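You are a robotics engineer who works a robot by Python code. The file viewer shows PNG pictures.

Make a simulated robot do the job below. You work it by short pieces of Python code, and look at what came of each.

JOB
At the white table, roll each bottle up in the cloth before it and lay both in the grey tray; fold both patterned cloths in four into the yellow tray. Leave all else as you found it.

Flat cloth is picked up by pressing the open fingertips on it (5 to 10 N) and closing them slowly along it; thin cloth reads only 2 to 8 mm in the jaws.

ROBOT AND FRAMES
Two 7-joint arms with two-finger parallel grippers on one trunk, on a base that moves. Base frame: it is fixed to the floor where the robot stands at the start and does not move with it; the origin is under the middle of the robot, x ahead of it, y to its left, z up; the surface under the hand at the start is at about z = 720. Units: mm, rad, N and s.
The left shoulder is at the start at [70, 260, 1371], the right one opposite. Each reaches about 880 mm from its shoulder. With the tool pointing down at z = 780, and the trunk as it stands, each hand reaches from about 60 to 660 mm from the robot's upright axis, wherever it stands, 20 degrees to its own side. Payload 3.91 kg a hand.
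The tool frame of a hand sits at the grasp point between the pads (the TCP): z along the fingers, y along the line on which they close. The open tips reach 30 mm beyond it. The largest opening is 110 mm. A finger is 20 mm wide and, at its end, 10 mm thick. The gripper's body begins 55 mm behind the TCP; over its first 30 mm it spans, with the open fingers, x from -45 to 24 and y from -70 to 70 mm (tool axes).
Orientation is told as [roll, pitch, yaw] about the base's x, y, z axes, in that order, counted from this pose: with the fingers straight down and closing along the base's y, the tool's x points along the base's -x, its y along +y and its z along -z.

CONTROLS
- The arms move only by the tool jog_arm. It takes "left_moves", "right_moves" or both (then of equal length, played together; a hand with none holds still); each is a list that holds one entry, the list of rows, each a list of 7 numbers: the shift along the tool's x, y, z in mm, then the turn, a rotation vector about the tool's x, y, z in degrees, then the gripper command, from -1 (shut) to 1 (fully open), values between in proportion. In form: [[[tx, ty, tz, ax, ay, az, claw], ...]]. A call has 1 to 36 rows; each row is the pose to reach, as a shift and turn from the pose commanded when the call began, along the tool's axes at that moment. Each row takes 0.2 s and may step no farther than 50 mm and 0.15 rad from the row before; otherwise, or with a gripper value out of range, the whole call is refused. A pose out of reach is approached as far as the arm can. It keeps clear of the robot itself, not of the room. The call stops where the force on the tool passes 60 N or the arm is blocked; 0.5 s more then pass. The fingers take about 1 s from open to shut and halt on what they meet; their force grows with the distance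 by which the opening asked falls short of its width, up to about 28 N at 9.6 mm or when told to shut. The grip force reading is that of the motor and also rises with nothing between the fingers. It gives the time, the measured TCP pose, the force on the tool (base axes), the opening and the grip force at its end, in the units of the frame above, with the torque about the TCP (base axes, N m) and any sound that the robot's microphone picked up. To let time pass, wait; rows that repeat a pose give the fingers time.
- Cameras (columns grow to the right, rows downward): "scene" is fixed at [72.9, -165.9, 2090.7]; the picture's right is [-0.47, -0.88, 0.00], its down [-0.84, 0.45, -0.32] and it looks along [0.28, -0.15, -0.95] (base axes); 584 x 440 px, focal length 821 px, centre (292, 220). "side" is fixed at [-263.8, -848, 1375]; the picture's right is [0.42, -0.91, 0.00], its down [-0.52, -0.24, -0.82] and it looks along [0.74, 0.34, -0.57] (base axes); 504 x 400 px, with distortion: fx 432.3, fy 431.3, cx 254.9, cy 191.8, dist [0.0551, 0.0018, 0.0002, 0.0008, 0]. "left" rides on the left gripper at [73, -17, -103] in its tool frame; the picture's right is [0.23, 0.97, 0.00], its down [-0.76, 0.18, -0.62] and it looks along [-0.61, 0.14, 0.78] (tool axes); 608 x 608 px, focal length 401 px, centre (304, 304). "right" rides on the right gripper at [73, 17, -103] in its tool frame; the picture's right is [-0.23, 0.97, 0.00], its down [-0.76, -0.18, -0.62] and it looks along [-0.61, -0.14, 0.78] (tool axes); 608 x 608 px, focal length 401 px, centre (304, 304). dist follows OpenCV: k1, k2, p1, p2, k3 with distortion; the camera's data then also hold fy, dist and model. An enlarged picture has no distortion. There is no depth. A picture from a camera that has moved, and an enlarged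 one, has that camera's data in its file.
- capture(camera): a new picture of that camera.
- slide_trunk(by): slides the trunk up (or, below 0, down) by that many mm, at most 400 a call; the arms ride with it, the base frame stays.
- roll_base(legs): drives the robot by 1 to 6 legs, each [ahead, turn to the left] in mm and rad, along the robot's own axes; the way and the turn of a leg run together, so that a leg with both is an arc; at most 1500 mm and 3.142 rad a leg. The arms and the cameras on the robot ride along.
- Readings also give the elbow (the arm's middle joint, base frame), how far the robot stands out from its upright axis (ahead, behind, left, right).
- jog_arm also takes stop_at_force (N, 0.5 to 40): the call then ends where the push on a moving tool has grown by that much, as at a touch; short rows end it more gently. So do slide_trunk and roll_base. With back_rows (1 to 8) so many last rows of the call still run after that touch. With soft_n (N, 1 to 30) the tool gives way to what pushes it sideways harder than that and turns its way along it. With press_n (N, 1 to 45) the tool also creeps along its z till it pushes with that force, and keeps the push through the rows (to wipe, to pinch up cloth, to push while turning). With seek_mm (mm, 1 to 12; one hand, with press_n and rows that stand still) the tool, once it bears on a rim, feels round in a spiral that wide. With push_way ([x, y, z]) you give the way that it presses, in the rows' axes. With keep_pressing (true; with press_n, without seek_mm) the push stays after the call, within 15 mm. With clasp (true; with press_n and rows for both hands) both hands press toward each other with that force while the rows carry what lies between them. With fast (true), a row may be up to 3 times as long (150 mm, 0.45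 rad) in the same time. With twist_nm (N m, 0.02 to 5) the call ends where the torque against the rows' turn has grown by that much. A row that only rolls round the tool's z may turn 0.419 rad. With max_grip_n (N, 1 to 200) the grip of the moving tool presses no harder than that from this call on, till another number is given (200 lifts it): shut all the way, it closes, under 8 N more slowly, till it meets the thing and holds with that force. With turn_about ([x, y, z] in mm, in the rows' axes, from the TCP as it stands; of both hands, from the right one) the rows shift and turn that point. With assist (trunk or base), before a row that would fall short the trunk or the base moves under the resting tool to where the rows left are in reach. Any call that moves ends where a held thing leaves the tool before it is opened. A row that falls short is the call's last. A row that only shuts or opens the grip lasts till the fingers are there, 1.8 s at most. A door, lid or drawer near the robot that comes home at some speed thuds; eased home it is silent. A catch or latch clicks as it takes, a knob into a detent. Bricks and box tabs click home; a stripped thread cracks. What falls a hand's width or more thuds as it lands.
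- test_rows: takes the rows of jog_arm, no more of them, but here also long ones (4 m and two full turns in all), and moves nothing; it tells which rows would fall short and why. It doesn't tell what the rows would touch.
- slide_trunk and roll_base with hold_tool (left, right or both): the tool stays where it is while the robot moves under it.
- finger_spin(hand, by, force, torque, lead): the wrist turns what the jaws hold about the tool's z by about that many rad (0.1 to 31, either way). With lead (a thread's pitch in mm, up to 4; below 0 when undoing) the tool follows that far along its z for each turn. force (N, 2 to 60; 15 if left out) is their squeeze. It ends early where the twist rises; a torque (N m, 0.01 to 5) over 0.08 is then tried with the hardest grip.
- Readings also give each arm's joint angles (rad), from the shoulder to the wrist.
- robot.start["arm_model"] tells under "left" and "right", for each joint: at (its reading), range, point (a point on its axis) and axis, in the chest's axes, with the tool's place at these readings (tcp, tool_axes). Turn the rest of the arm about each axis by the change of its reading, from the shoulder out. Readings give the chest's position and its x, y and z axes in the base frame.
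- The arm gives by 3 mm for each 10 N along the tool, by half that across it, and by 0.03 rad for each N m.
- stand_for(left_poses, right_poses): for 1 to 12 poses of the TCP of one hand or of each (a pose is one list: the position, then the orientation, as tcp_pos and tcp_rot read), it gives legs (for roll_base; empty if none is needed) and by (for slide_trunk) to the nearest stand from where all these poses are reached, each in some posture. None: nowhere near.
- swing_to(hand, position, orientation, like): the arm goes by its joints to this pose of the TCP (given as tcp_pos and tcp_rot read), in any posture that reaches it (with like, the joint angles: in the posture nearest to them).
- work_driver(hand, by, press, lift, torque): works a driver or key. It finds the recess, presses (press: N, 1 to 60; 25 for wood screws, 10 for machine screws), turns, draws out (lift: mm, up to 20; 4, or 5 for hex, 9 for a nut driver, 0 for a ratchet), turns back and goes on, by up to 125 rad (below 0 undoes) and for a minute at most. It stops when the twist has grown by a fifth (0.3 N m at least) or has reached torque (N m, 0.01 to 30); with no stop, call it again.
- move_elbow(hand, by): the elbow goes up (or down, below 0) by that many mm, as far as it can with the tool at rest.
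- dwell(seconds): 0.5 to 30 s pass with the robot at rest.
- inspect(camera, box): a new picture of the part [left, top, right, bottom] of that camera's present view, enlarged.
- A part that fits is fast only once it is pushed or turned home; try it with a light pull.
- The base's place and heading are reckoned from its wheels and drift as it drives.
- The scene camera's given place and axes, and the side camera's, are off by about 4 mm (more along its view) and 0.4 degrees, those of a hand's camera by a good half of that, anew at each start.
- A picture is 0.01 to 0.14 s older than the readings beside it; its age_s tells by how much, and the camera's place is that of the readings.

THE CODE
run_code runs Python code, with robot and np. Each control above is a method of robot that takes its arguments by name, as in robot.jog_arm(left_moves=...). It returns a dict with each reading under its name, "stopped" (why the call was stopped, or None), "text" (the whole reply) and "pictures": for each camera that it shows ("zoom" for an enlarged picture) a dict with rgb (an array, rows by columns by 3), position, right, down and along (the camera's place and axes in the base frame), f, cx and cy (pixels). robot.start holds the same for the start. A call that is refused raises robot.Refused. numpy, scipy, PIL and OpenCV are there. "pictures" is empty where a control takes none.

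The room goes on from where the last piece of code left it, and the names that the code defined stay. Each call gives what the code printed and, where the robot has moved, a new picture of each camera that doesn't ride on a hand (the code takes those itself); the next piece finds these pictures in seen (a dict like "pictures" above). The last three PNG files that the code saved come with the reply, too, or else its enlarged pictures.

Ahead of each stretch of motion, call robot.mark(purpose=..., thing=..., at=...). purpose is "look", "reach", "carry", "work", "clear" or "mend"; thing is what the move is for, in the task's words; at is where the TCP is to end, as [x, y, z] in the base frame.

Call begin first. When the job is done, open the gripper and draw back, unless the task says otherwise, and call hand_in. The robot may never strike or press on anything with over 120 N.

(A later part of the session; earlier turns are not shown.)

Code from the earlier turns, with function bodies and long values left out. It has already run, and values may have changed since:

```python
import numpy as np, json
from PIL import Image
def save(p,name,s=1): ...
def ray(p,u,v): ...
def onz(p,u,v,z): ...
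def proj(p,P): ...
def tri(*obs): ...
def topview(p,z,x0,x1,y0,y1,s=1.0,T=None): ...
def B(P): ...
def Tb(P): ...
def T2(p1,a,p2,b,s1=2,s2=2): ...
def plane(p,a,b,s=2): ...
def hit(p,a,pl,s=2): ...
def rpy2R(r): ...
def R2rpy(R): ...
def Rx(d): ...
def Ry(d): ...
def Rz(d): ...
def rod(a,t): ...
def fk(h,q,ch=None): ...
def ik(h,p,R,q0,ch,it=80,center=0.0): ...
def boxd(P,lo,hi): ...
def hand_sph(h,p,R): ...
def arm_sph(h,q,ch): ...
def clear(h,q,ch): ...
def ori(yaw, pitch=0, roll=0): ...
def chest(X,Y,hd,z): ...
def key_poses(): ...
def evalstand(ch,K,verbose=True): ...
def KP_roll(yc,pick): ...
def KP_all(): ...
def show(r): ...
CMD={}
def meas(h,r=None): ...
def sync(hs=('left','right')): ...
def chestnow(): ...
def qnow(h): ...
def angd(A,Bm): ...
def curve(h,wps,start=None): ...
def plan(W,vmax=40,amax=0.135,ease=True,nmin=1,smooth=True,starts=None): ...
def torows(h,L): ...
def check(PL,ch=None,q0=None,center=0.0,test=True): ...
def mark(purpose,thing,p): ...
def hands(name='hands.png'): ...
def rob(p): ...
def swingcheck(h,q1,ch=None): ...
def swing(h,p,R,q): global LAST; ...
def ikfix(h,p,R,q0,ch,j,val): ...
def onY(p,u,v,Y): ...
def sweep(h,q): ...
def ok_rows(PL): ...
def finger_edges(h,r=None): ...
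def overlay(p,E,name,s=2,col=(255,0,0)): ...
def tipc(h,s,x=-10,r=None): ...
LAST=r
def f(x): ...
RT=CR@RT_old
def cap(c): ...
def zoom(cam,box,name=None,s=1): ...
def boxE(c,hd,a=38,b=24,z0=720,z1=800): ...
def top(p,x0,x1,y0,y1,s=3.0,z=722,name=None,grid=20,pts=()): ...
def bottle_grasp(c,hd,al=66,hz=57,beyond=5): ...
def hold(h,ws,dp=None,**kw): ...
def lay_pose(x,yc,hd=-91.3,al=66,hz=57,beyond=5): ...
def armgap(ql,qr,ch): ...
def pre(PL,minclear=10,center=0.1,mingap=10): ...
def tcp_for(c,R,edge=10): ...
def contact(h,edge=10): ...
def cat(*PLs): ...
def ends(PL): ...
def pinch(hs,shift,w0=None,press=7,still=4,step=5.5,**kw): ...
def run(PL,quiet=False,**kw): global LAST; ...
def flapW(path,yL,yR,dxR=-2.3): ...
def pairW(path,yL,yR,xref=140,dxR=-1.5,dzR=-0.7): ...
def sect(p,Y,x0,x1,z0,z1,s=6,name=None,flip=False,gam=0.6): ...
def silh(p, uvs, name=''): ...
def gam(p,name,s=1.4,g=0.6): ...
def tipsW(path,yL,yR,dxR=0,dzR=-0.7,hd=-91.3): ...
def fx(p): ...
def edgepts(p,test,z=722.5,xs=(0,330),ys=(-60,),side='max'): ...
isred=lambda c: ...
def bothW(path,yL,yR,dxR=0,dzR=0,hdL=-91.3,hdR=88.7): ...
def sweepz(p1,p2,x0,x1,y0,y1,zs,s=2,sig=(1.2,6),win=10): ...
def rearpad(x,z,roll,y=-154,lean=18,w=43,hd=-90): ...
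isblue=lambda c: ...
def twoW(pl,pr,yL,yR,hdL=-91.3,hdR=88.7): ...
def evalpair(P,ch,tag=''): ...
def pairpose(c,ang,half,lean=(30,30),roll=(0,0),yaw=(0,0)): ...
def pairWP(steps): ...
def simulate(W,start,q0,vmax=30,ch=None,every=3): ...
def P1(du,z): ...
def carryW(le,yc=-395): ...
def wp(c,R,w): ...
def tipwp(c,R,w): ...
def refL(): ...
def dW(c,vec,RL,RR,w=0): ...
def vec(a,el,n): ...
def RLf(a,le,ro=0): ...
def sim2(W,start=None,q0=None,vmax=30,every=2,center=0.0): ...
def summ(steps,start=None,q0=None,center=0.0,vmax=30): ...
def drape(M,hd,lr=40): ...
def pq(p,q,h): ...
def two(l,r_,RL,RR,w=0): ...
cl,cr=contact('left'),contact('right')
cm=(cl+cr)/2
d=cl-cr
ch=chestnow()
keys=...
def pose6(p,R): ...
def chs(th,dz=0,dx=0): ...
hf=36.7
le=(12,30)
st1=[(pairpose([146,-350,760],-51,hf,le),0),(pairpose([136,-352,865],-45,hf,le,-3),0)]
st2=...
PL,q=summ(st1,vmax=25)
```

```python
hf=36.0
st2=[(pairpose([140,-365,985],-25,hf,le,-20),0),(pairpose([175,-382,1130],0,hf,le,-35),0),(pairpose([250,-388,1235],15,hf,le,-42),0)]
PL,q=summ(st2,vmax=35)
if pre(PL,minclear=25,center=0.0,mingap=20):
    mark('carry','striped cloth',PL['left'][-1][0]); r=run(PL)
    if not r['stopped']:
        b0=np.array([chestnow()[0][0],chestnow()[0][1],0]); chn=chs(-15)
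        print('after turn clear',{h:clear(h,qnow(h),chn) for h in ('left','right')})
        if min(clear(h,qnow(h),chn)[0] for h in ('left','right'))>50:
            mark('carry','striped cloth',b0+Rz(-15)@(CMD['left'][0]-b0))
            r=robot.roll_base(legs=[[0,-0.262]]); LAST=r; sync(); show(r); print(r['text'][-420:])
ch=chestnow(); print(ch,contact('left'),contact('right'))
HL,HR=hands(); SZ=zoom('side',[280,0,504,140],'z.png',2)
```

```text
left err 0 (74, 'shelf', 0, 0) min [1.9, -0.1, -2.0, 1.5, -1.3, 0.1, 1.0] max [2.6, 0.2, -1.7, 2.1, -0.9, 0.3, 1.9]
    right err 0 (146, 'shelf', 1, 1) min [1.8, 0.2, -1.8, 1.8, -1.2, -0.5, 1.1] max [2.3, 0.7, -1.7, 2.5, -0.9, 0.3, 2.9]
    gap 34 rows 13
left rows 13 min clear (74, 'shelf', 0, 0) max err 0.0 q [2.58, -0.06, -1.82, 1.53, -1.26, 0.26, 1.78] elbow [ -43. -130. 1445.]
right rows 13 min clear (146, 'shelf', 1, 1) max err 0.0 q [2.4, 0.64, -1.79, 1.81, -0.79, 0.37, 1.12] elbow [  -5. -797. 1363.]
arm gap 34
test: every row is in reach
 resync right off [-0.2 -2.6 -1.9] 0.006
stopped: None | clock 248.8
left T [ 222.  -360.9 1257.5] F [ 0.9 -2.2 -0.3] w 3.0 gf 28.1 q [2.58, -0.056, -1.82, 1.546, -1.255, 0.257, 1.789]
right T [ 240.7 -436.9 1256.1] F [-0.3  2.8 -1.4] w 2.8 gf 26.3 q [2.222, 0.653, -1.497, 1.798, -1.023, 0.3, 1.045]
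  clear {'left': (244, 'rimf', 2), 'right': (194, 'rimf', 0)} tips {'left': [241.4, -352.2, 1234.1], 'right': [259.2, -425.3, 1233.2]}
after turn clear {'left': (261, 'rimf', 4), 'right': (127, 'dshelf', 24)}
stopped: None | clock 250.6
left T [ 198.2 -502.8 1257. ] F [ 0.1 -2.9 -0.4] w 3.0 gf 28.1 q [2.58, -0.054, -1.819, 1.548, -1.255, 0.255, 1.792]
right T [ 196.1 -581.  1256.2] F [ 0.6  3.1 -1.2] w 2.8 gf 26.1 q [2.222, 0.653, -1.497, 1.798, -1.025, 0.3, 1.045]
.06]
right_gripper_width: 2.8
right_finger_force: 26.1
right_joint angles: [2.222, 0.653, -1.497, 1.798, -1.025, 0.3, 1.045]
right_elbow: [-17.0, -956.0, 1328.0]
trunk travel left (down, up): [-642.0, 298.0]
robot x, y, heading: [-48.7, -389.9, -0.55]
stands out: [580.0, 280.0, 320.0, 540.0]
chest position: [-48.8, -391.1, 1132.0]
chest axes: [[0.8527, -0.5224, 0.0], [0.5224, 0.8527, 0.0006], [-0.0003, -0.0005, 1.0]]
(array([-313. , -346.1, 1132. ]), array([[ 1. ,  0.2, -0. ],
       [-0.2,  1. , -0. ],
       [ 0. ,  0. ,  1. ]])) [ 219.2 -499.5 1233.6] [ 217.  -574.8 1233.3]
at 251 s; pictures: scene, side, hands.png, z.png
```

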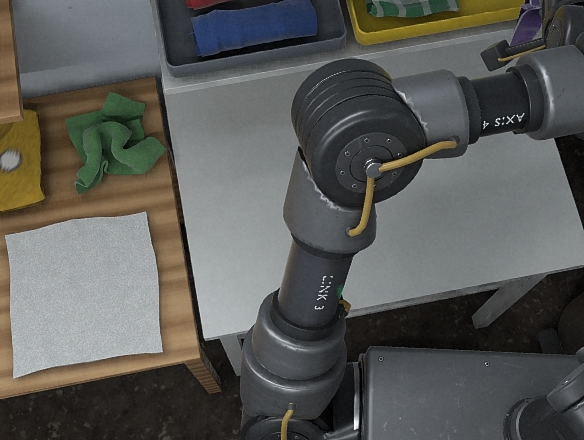

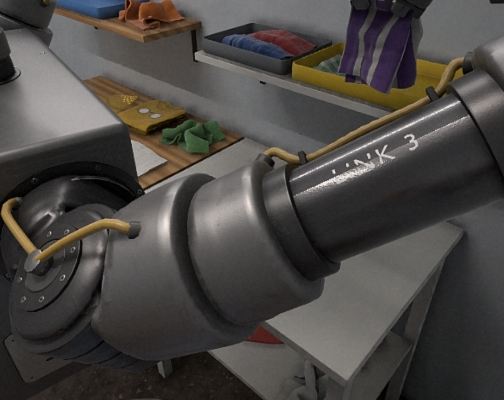

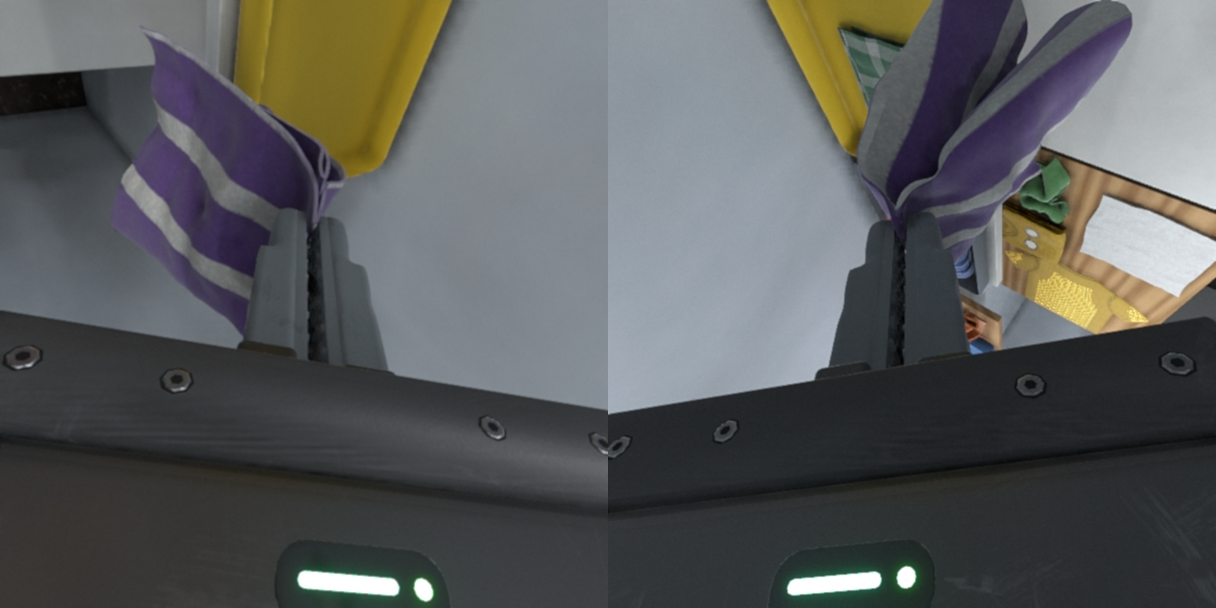

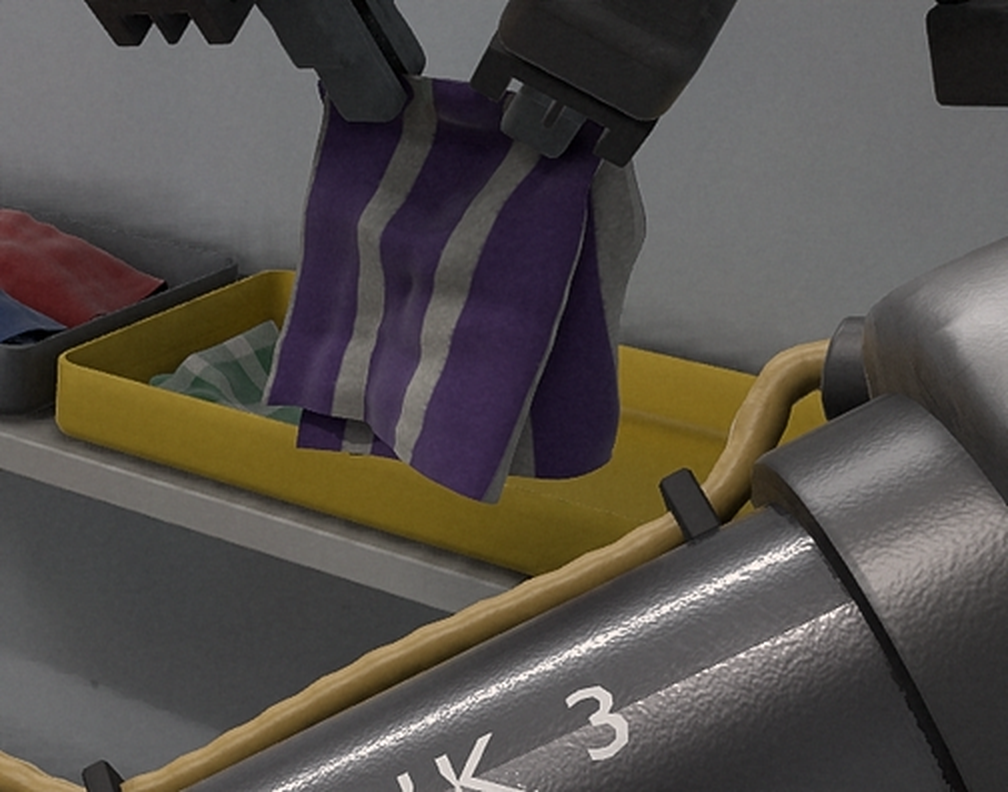

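```python
print('B',T2(HL,(142,29),SZ,(265,403),1,2))
print('near crease corner',T2(HL,(114,228),SZ,(487,501),1,2),T2(HR,(510,10),SZ,(495,500),1,2))
print('near mid',T2(HL,(160,125),SZ,(363,417),1,2))
print('checked corner',Tb(onz(HR,232,28,1055)).round(1))
print('tray far right corner',Tb(onz(HL,383,165,1077)).round(1))
top(HL,280,530,-680,-430,3,z=1077,name='a.png')
```

```text
B (array([ 211.9, -481.6, 1124.6]), [1.9, 1.9])
near crease corner (array([ 186.2, -583.6, 1123.2]), [1.6, 1.6]) (array([ 193.4, -582.5, 1123.6]), [2.0, 2.0])
near mid (array([ 214.3, -521. , 1128.9]), [0.7, 0.7])
checked corner [ 450.7 -463.9 1055. ]
tray far right corner [ 507.  -644.6 1077. ]
at 251 s; pictures: a.png
```

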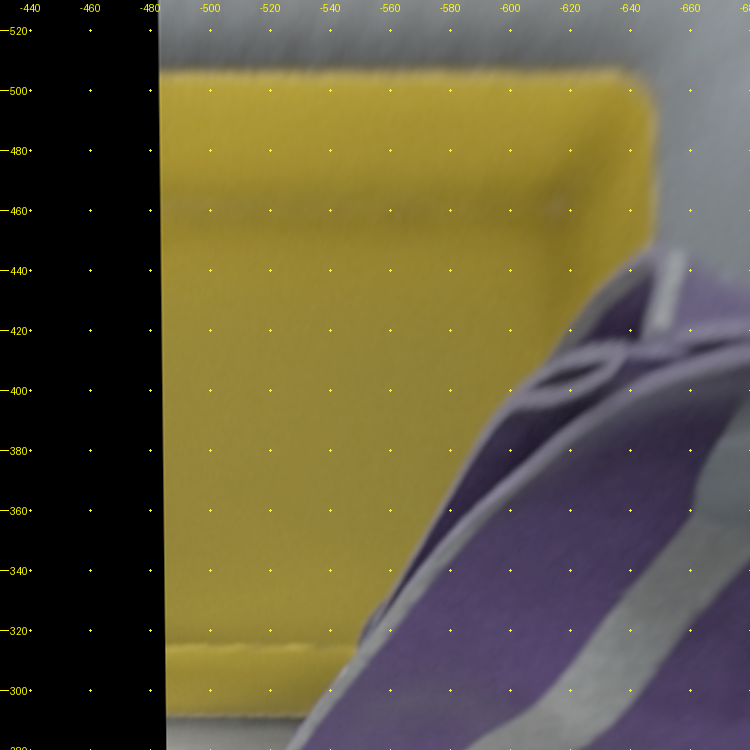

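```python
yc=-538; hf=36.0
st3=[(pairpose([330,yc,1236],0,hf,le,-44),0),(pairpose([430,yc,1222],0,hf,le,-47),0),(pairpose([472,yc,1198],0,hf,le,-49),0),(pairpose([486,yc,1175],0,hf,le,-50),0)]
st4=[(pairpose([479,yc,1156],0,hf,le,-50),0),(pairpose([450,yc,1152],0,hf,le,-48),0),(pairpose([426,yc,1141],0,hf,le,-46),0)]
PLa,q=summ(st3,vmax=32); PLb,q=summ(st4,ends(PLa),q,vmax=15); PL=cat(PLa,PLb)
if pre(PL,minclear=20,center=0.0,mingap=20):
    mark('carry','striped cloth',PL['left'][-1][0]); r=run(PL)
HL,HR=hands(); SZ=zoom('side',[280,0,504,140],'z.png',2)
```

```text
left err 0 (59, 'wall', 10, 10) min [2.2, -0.2, -2.3, 0.7, -1.2, 0.2, 1.2] max [2.6, -0.1, -1.8, 1.5, -0.9, 0.3, 1.8]
    right err 0 (50, 'wall', 2, 10) min [2.0, 0.1, -1.9, 0.5, -1.0, 0.3, 0.5] max [2.2, 0.6, -1.5, 1.7, -0.7, 0.7, 1.0]
    gap 35 rows 11
    left err 0 (60, 'wall', 10, 0) min [2.2, -0.2, -2.2, 0.7, -1.0, 0.1, 1.3] max [2.2, -0.1, -2.1, 1.1, -0.9, 0.2, 1.4]
    right err 0 (52, 'wall', 2, 0) min [1.9, 0.1, -1.8, 0.6, -0.8, 0.3, 0.5] max [2.0, 0.3, -1.7, 1.0, -0.7, 0.6, 0.6]
    gap 35 rows 7
left rows 18 min clear (59, 'wall', 10, 10) max err 0.0 q [2.22, -0.1, -2.13, 1.08, -0.98, 0.1, 1.42] elbow [  99. -245. 1345.]
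right rows 18 min clear (50, 'wall', 2, 10) max err 0.0 q [1.94, 0.3, -1.67, 1.04, -0.8, 0.35, 0.56] elbow [  11. -778. 1264.]
arm gap 35
test: every row is in reach
stopped: None | clock 255.2
left T [ 403.7 -504.9 1162.8] F [ 0.9 -0.5 -0.6] w 3.0 gf 27.8 q [2.203, -0.093, -2.073, 1.066, -1.018, 0.068, 1.389]
right T [ 404.3 -580.  1162.1] F [ 0.3  1.5 -1.2] w 2.8 gf 26.1 q [1.946, 0.305, -1.676, 1.042, -0.785, 0.36, 0.565]
  clear {'left': (74, 'rimf', 2), 'right': (65, 'rimf', 10)} tips {'left': [426.3, -501.4, 1141.0], 'right': [426.5, -573.5, 1140.6]}
at 255 s; pictures: scene, side, hands.png, z.png
```

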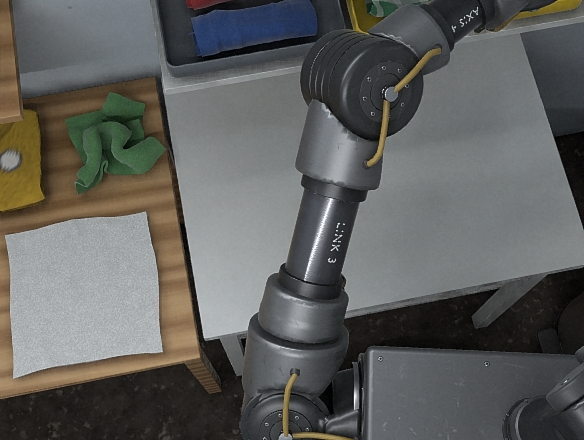

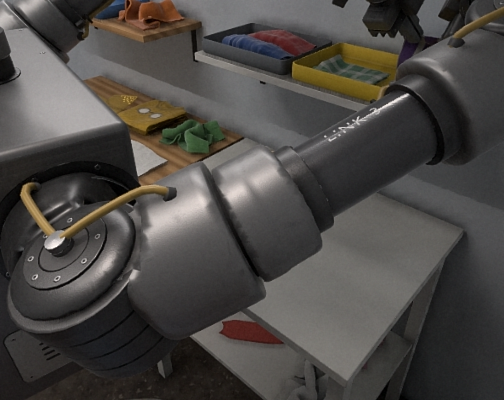

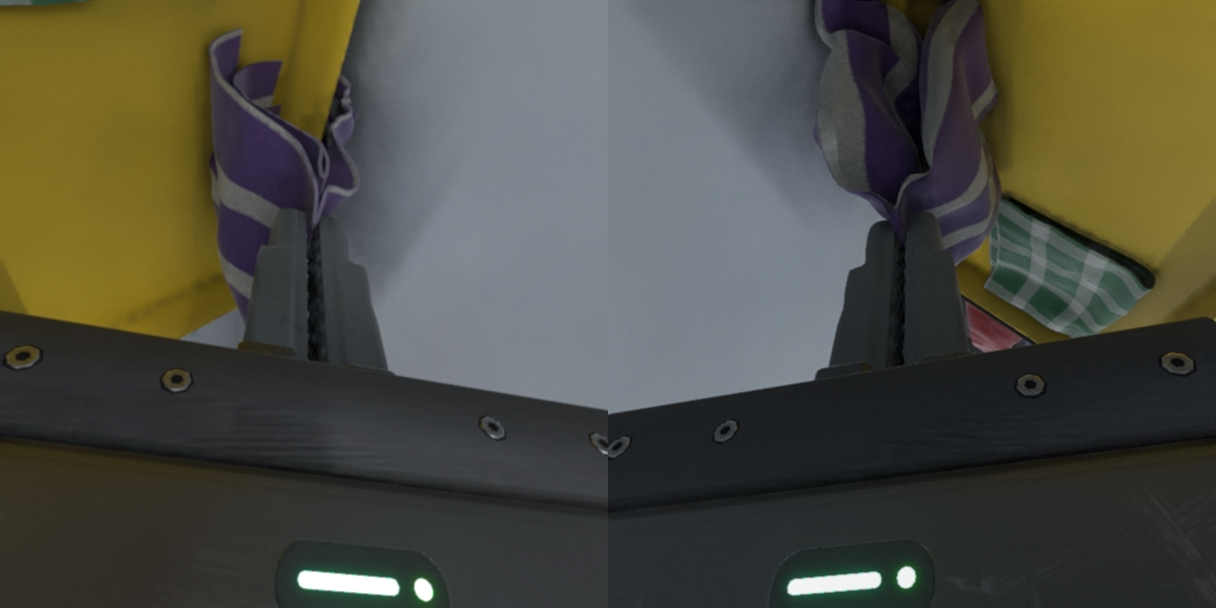

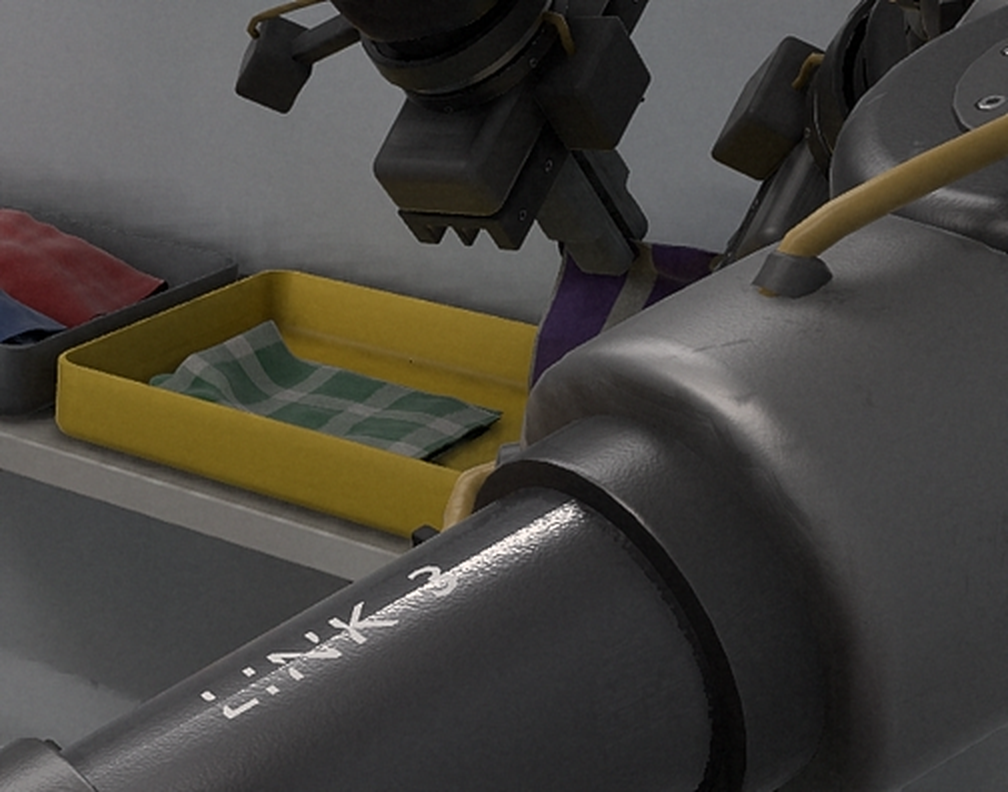

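```python
st5=[(pairpose([394,yc,1120],0,hf,le,-43),0),(pairpose([366,yc,1092],0,hf,le,-37),0),(pairpose([356,yc,1063],0,hf,le,-31),0)]
PL,q=summ(st5,vmax=15)
if pre(PL,minclear=8,center=0.0,mingap=20):
    mark('carry','striped cloth',PL['left'][-1][0]); r=run(PL)
HL,HR=hands(); SZ=zoom('side',[280,0,504,140],'z.png',2)
```

```text
left err 0 (44, 'rimf', 4, 7) min [2.1, -0.1, -2.1, 1.1, -1.1, 0.0, 1.4] max [2.2, -0.0, -2.0, 1.3, -1.0, 0.2, 1.5]
    right err 0 (34, 'rimf', 8, 7) min [1.9, 0.3, -1.7, 1.1, -0.9, 0.3, 0.6] max [1.9, 0.4, -1.6, 1.3, -0.8, 0.4, 0.7]
    gap 35 rows 8
left rows 8 min clear (44, 'rimf', 4, 7) max err 0.0 q [2.15, -0.05, -1.98, 1.24, -1.1, 0.15, 1.53] elbow [ 119. -230. 1326.]
right rows 8 min clear (34, 'rimf', 8, 7) max err 0.0 q [1.9, 0.39, -1.67, 1.27, -0.93, 0.36, 0.72] elbow [   1. -807. 1247.]
arm gap 35
test: every row is in reach
stopped: None | clock 257.4
left T [ 339.3 -505.3 1091. ] F [ 0.2 -1.2  1.1] w 3.0 gf 27.8 q [2.136, -0.044, -1.96, 1.239, -1.117, 0.136, 1.522]
right T [ 339.8 -580.1 1089.6] F [ 0.5  1.3 -0.8] w 2.8 gf 26.3 q [1.895, 0.387, -1.649, 1.258, -0.944, 0.36, 0.709]
  clear {'left': (45, 'rimf', 4), 'right': (34, 'rimf', 8)} tips {'left': [355.5, -501.7, 1064.1], 'right': [355.7, -573.7, 1063.0]}
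at 258 s; pictures: scene, side, hands.png, z.png
```

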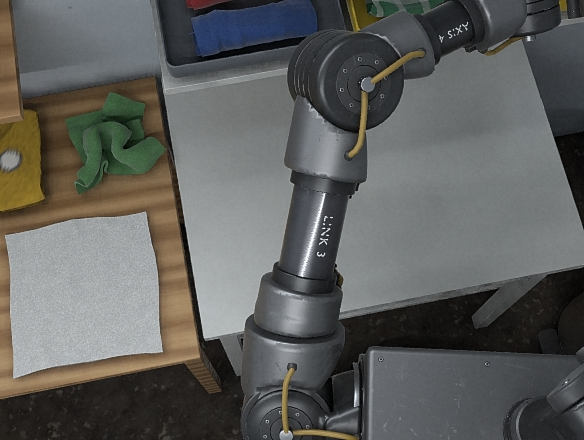

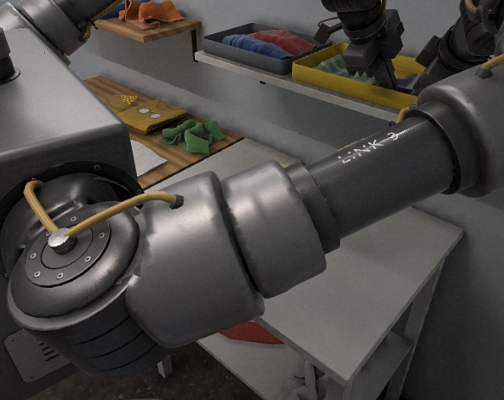

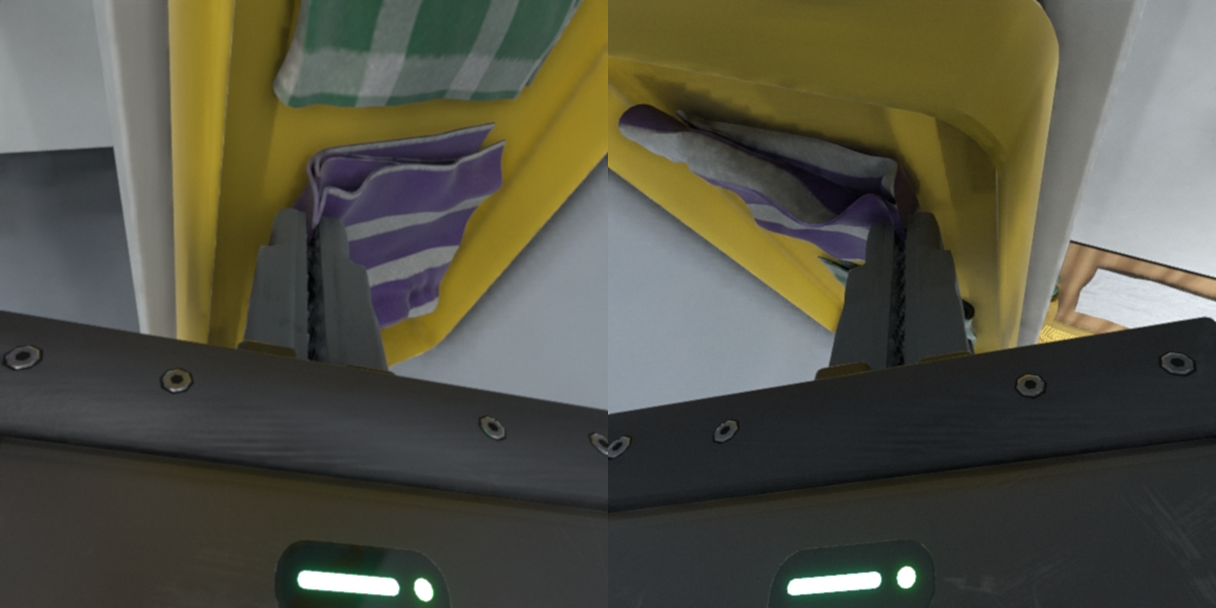

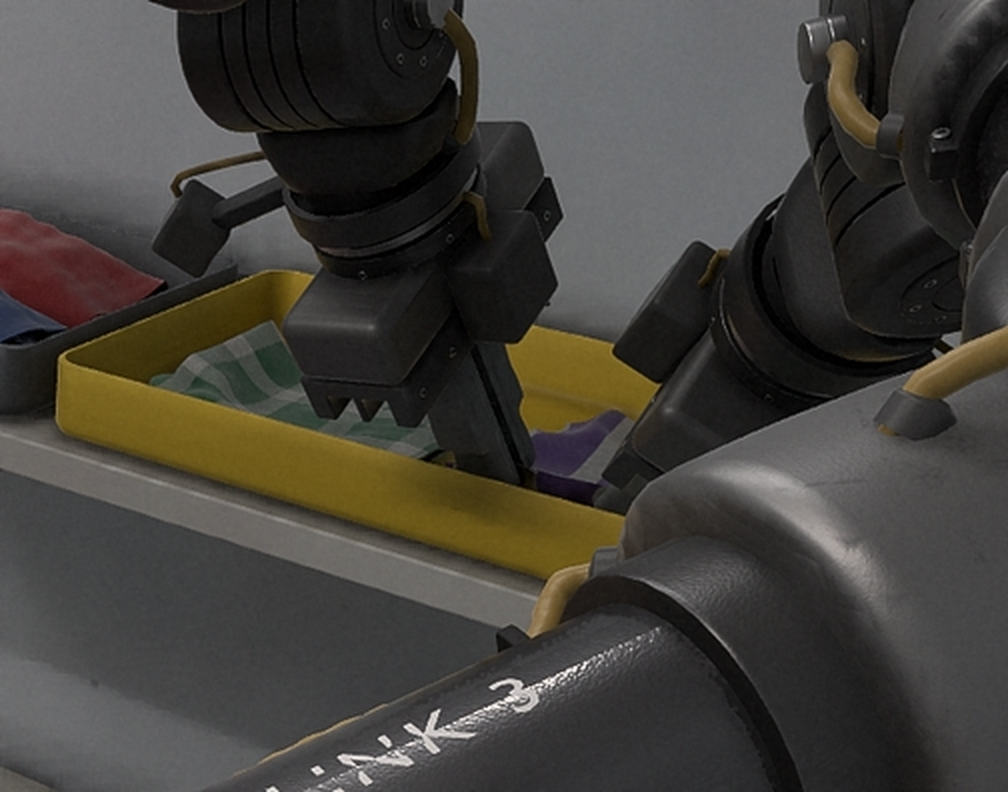

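```python
st6=[(pairpose([355,yc,1063],0,hf,le,-26),12),(pairpose([350,yc,1064],0,hf,le,-19),13),(pairpose([346,yc,1082],0,hf,le,-20),14),(pairpose([335,yc,1128],0,hf+10,(16,28),-28),24)]
PL,q=summ(st6,vmax=15)
if pre(PL,minclear=8,center=0.0,mingap=20):
    mark('clear','striped cloth',PL['left'][-1][0]); r=run(PL)
HL,HR=hands(); SZ=zoom('side',[280,0,504,140],'z.png',2)
```

```text
left err 0 (47, 'rimf', 4, 0) min [2.1, -0.1, -2.0, 1.0, -1.2, 0.2, 1.4] max [2.2, 0.0, -1.9, 1.2, -1.1, 0.4, 1.5]
    right err 0 (36, 'rimf', 8, 0) min [1.9, 0.2, -1.7, 1.0, -1.1, 0.4, 0.7] max [2.0, 0.4, -1.7, 1.2, -1.0, 0.6, 0.7]
    gap 35 rows 8
left rows 8 min clear (47, 'rimf', 4, 0) max err 0.0 q [2.23, 0.02, -1.88, 1.25, -1.16, 0.26, 1.48] elbow [ 108. -201. 1357.]
right rows 8 min clear (36, 'rimf', 8, 0) max err 0.0 q [2.03, 0.36, -1.66, 1.19, -1.08, 0.48, 0.72] elbow [ -12. -794. 1293.]
arm gap 35
test: every row is in reach
stopped: None | clock 259.6
left T [ 320.4 -493.8 1155.9] F [ 0.4 -0.4  0.1] w 23.8 gf 0.1 q [2.239, 0.019, -1.899, 1.253, -1.143, 0.276, 1.494]
right T [ 321.2 -589.1 1155.5] F [ 0.4  1.  -0.8] w 24.2 gf 0.1 q [2.044, 0.36, -1.681, 1.196, -1.061, 0.496, 0.733]
  clear {'left': (112, 'rimf', 2), 'right': (104, 'rimf', 10)} tips {'left': [335.2, -492.3, 1128.0], 'right': [335.8, -583.7, 1128.0]}
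at 260 s; pictures: scene, side, hands.png, z.png
```

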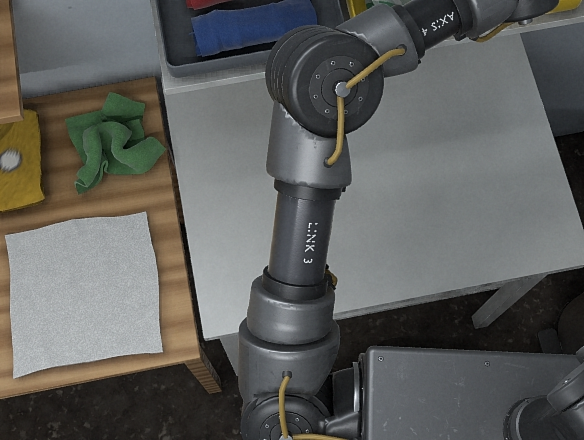

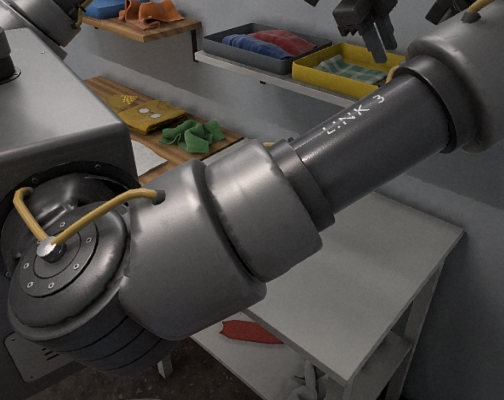

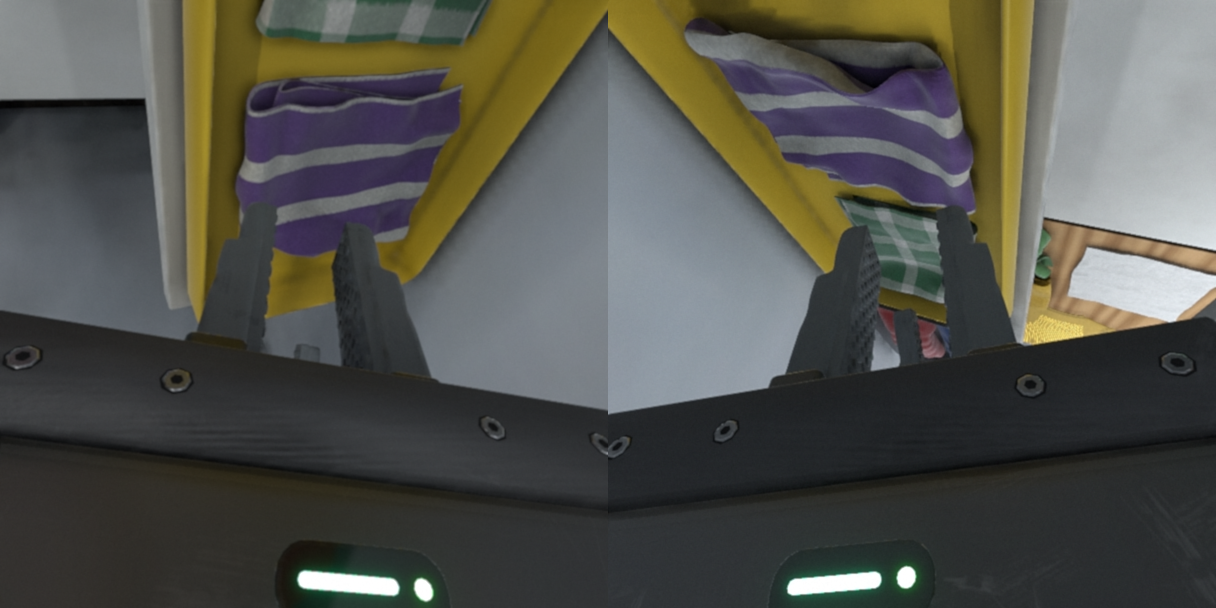

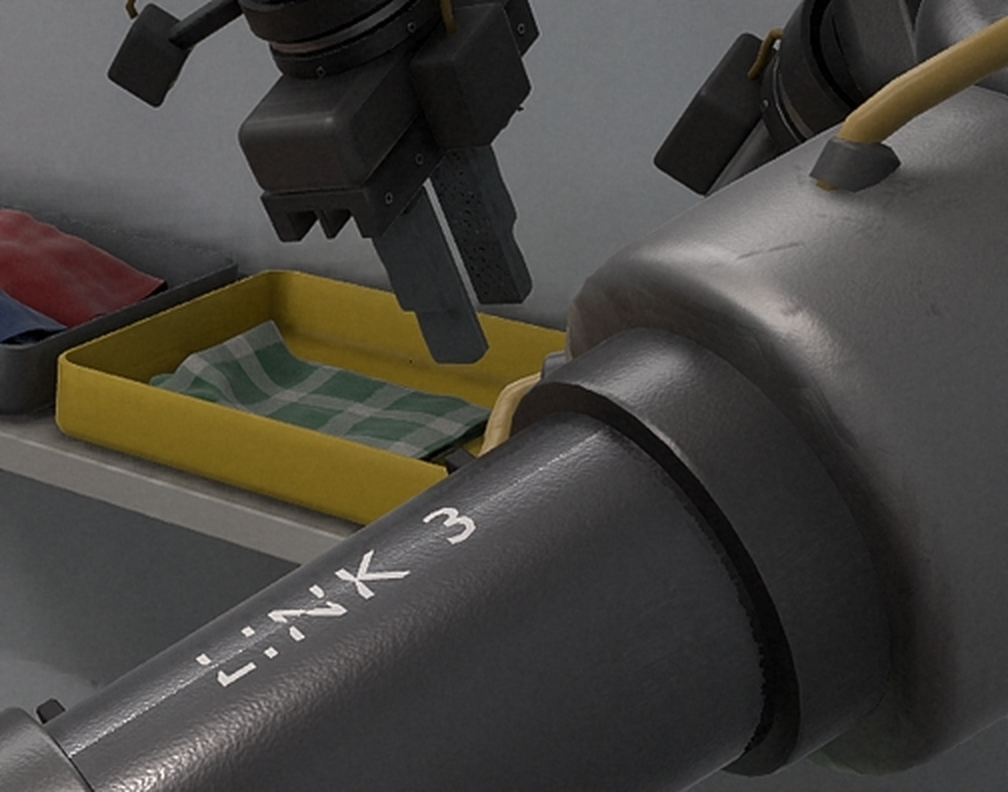

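```python
ZL=zoom('left',[210,20,490,300]); ZR=zoom('right',[60,0,400,300])
gam(ZL,'a.png',2,0.7); gam(ZR,'b.png',2,0.7)
a=top(HL,310,510,-640,-440,3,z=1058);b=top(HR,310,510,-640,-440,3,z=1058)
Image.fromarray(np.hstack([a,b])).save('c.png')
```

```text
at 260 s; pictures: a.png, b.png, c.png
```

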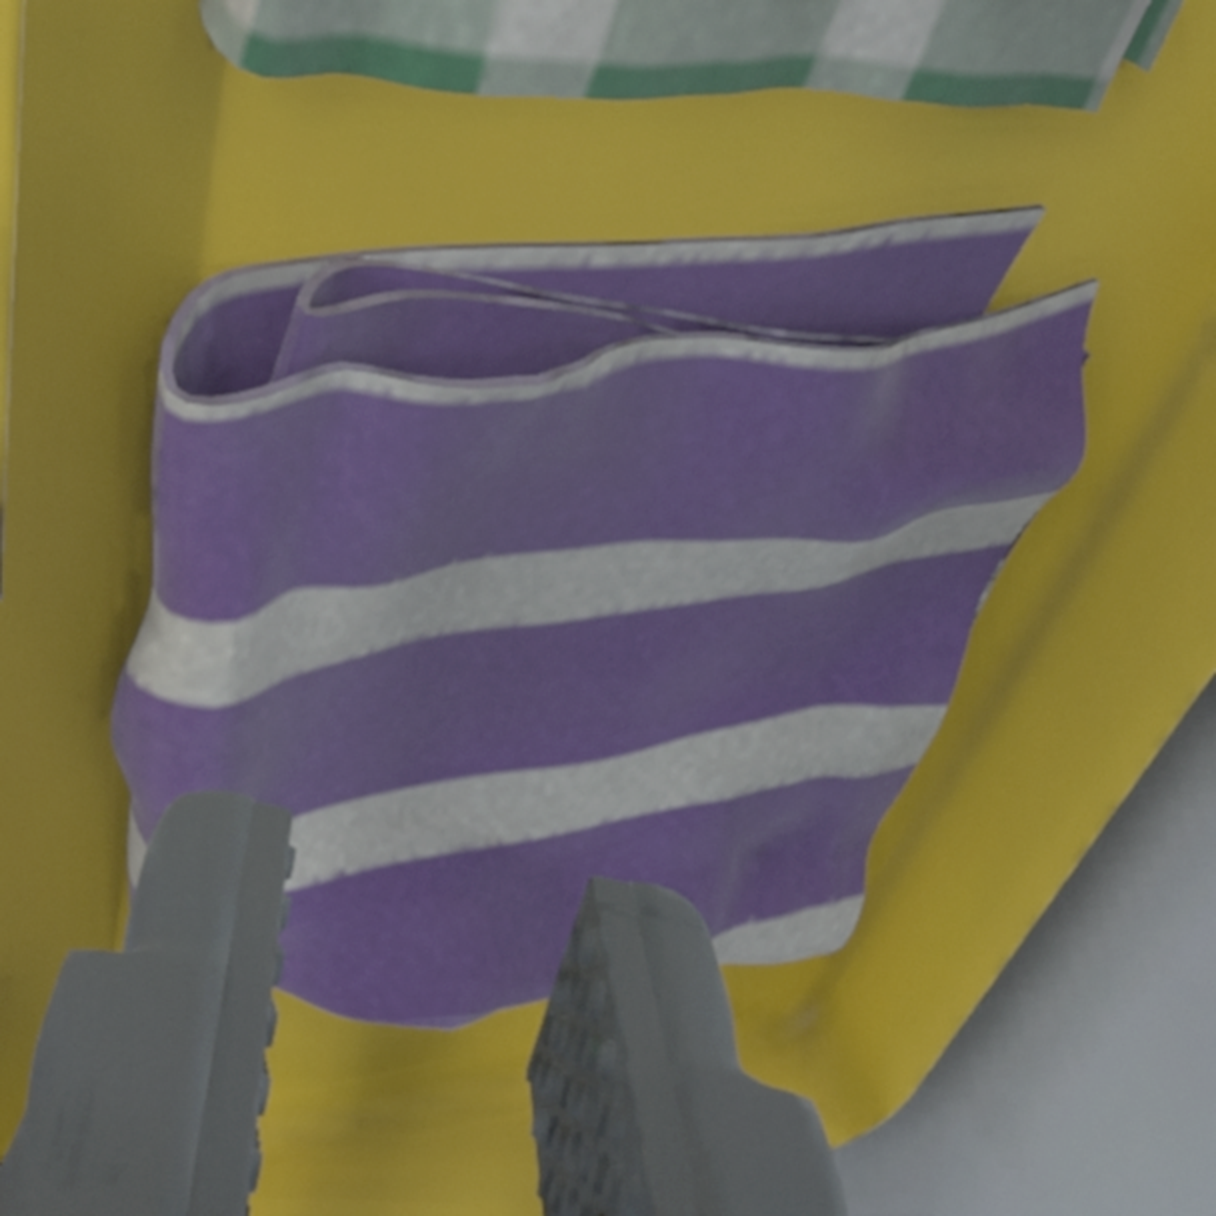

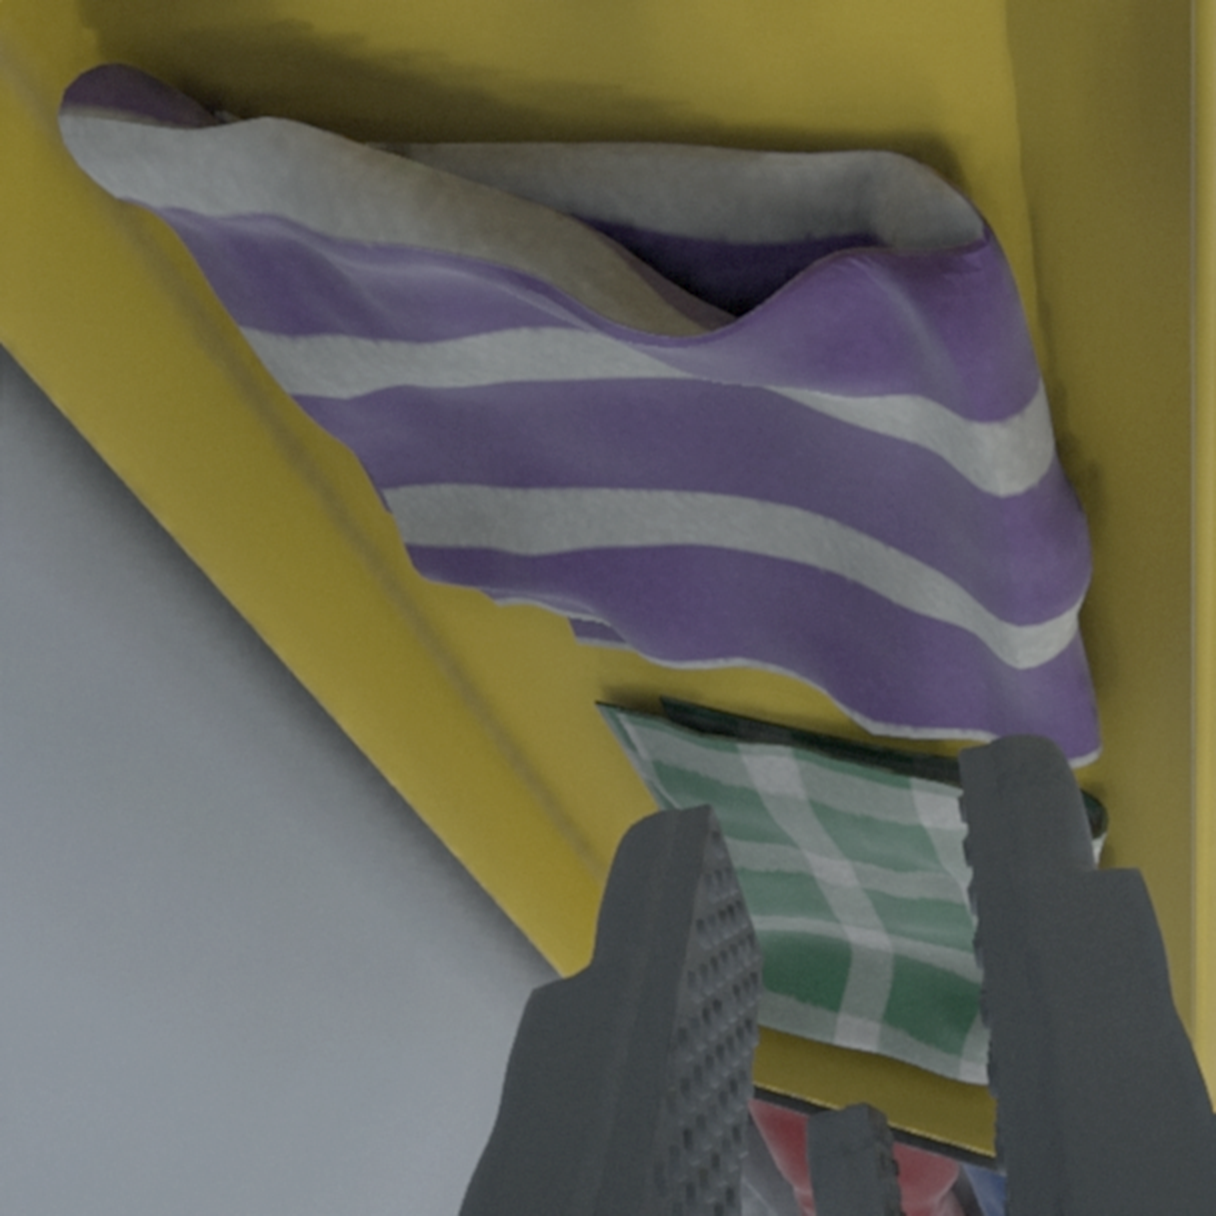

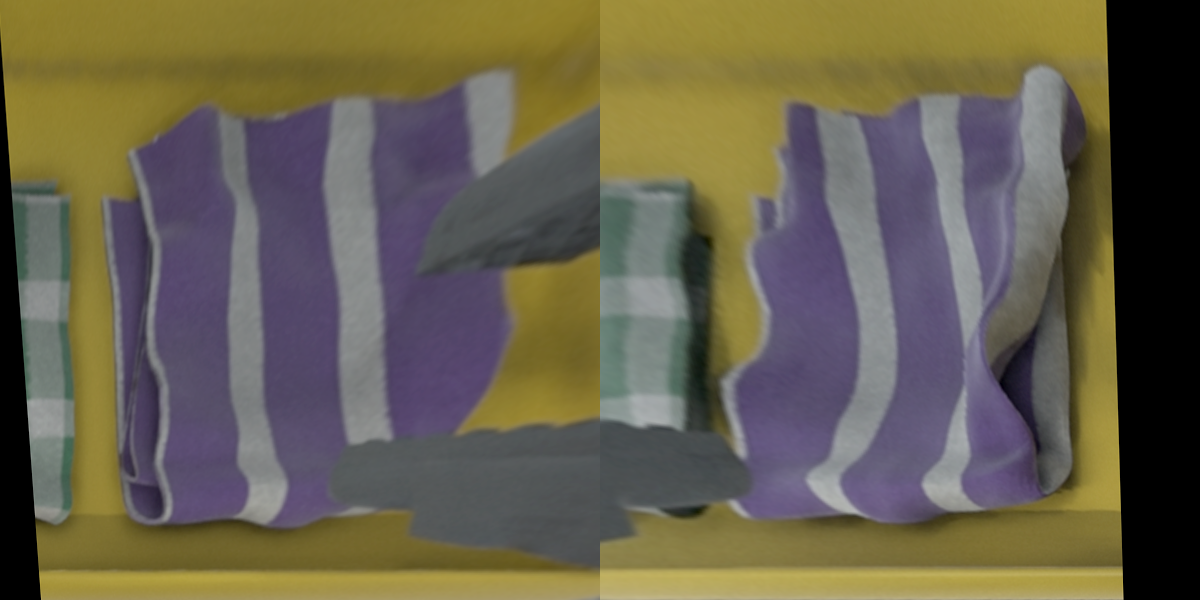

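```python
print(T2(ZL,(455,1027),ZR,(660,338)),T2(ZL,(848,942),ZR,(62,120)),T2(ZL,(1050,495),ZR,(408,548)),T2(ZL,(1096,281),ZR,(492,600)),T2(ZL,(1043,206),ZR,(575,640)),T2(ZL,(345,365),ZR,(870,732)))
stf=[(pairpose([270,-525,1160],0,70,(20,26),-32),50),(pairpose([170,-505,1150],0,130,(22,22),-35),90),(pairpose([130,-490,1120],0,160,(22,22),-35),110)]
PL,q=summ(stf,vmax=35); print(pre(PL,minclear=30,center=0.0,mingap=20))
```

```text
(array([ 384.1, -583.9, 1076.2]), [2.3, 2.3]) (array([ 475.9, -598.1, 1064.8]), [0.8, 0.8]) (array([ 471.9, -512.7, 1059.1]), [0.5, 0.5]) (array([ 470.6, -487.7, 1049.4]), [0.9, 0.9]) (array([ 454.9, -478.4, 1048.9]), [0.7, 0.7]) (array([ 367.4, -493.9, 1061. ]), [11.2, 11.2])
    left err 0 (125, 'rimf', 4, 0) min [2.3, 0.1, -2.2, 1.3, -1.2, -0.0, 1.5] max [2.9, 0.5, -1.6, 2.5, -0.6, 0.2, 2.2]
    right err 0 (91, 'dshelf', 24, 9) min [2.1, 0.4, -1.7, 1.3, -1.2, 0.2, 0.8] max [2.2, 0.9, -1.5, 2.2, -1.1, 0.5, 1.2]
    gap 67 rows 10
left rows 10 min clear (125, 'rimf', 4, 0) max err 0.0 q [2.92, 0.31, -2.26, 2.48, -0.59, -0.01, 2.19] elbow [ -66.  -42. 1487.]
right rows 10 min clear (91, 'dshelf', 24, 9) max err 0.0 q [2.15, 0.91, -1.5, 2.19, -1.15, 0.23, 1.15] elbow [-162. -936. 1276.]
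arm gap 67
test: every row is in reach
True
at 260 s; pictures: scene, side
```

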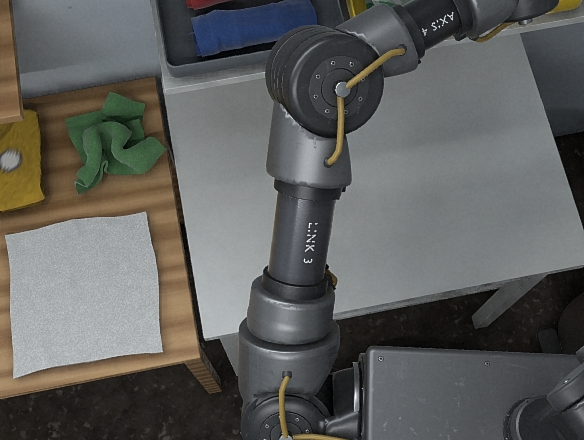

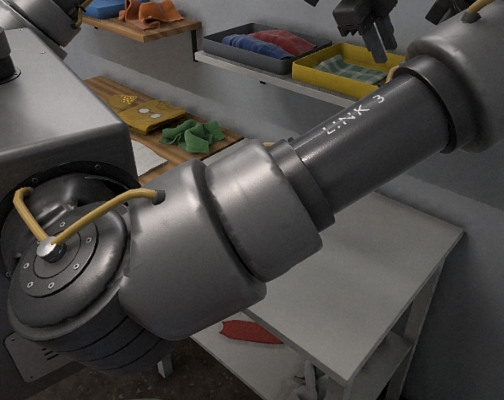

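```python
stf=[(pairpose([275,-520,1160],0,72,(20,26),-31),55),(pairpose([185,-485,1155],0,130,(22,22),-33),110)]
PL,q=summ(stf,vmax=32)
if pre(PL,minclear=60,center=0.0,mingap=20):
    mark('clear','striped cloth',PL['left'][-1][0]); r=run(PL)
HL,HR=hands(); SZ=zoom('side',[190,10,504,140],'z.png',2); G_=zoom('side',[195,15,340,85]); gam(G_,'a.png',2,0.7)
```

```text
left err 0 (125, 'rimf', 4, 0) min [2.3, 0.1, -1.9, 1.3, -1.2, 0.1, 1.5] max [2.4, 0.5, -1.7, 2.2, -1.1, 0.3, 2.0]
    right err 0 (118, 'rimr', 0, 0) min [2.1, 0.4, -1.7, 1.3, -1.2, 0.3, 0.8] max [2.2, 0.7, -1.5, 1.9, -1.1, 0.5, 1.1]
    gap 68 rows 8
left rows 8 min clear (125, 'rimf', 4, 0) max err 0.0 q [2.44, 0.48, -1.66, 2.21, -1.22, 0.13, 1.97] elbow [  72.  -20. 1399.]
right rows 8 min clear (118, 'rimr', 0, 0) max err 0.0 q [2.17, 0.71, -1.51, 1.93, -1.17, 0.29, 1.1] elbow [-111. -890. 1308.]
arm gap 68
test: every row is in reach
stopped: None | clock 261.7
left T [ 167.4 -352.1 1181.7] F [ 0.8 -0.5 -0.3] w 110.0 gf 0.2 q [2.454, 0.478, -1.674, 2.21, -1.199, 0.134, 1.977]
right T [ 167.8 -615.8 1182.1] F [ 0.2  1.2 -1.2] w 110.0 gf 0.0 q [2.176, 0.702, -1.518, 1.93, -1.171, 0.286, 1.101]
  clear {'left': (209, 'rimm', 10), 'right': (121, 'dshelf', 24)} tips {'left': [184.6, -354.2, 1155.2], 'right': [185.0, -613.9, 1155.6]}
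at 262 s; pictures: scene, side, hands.png, z.png, a.png
```

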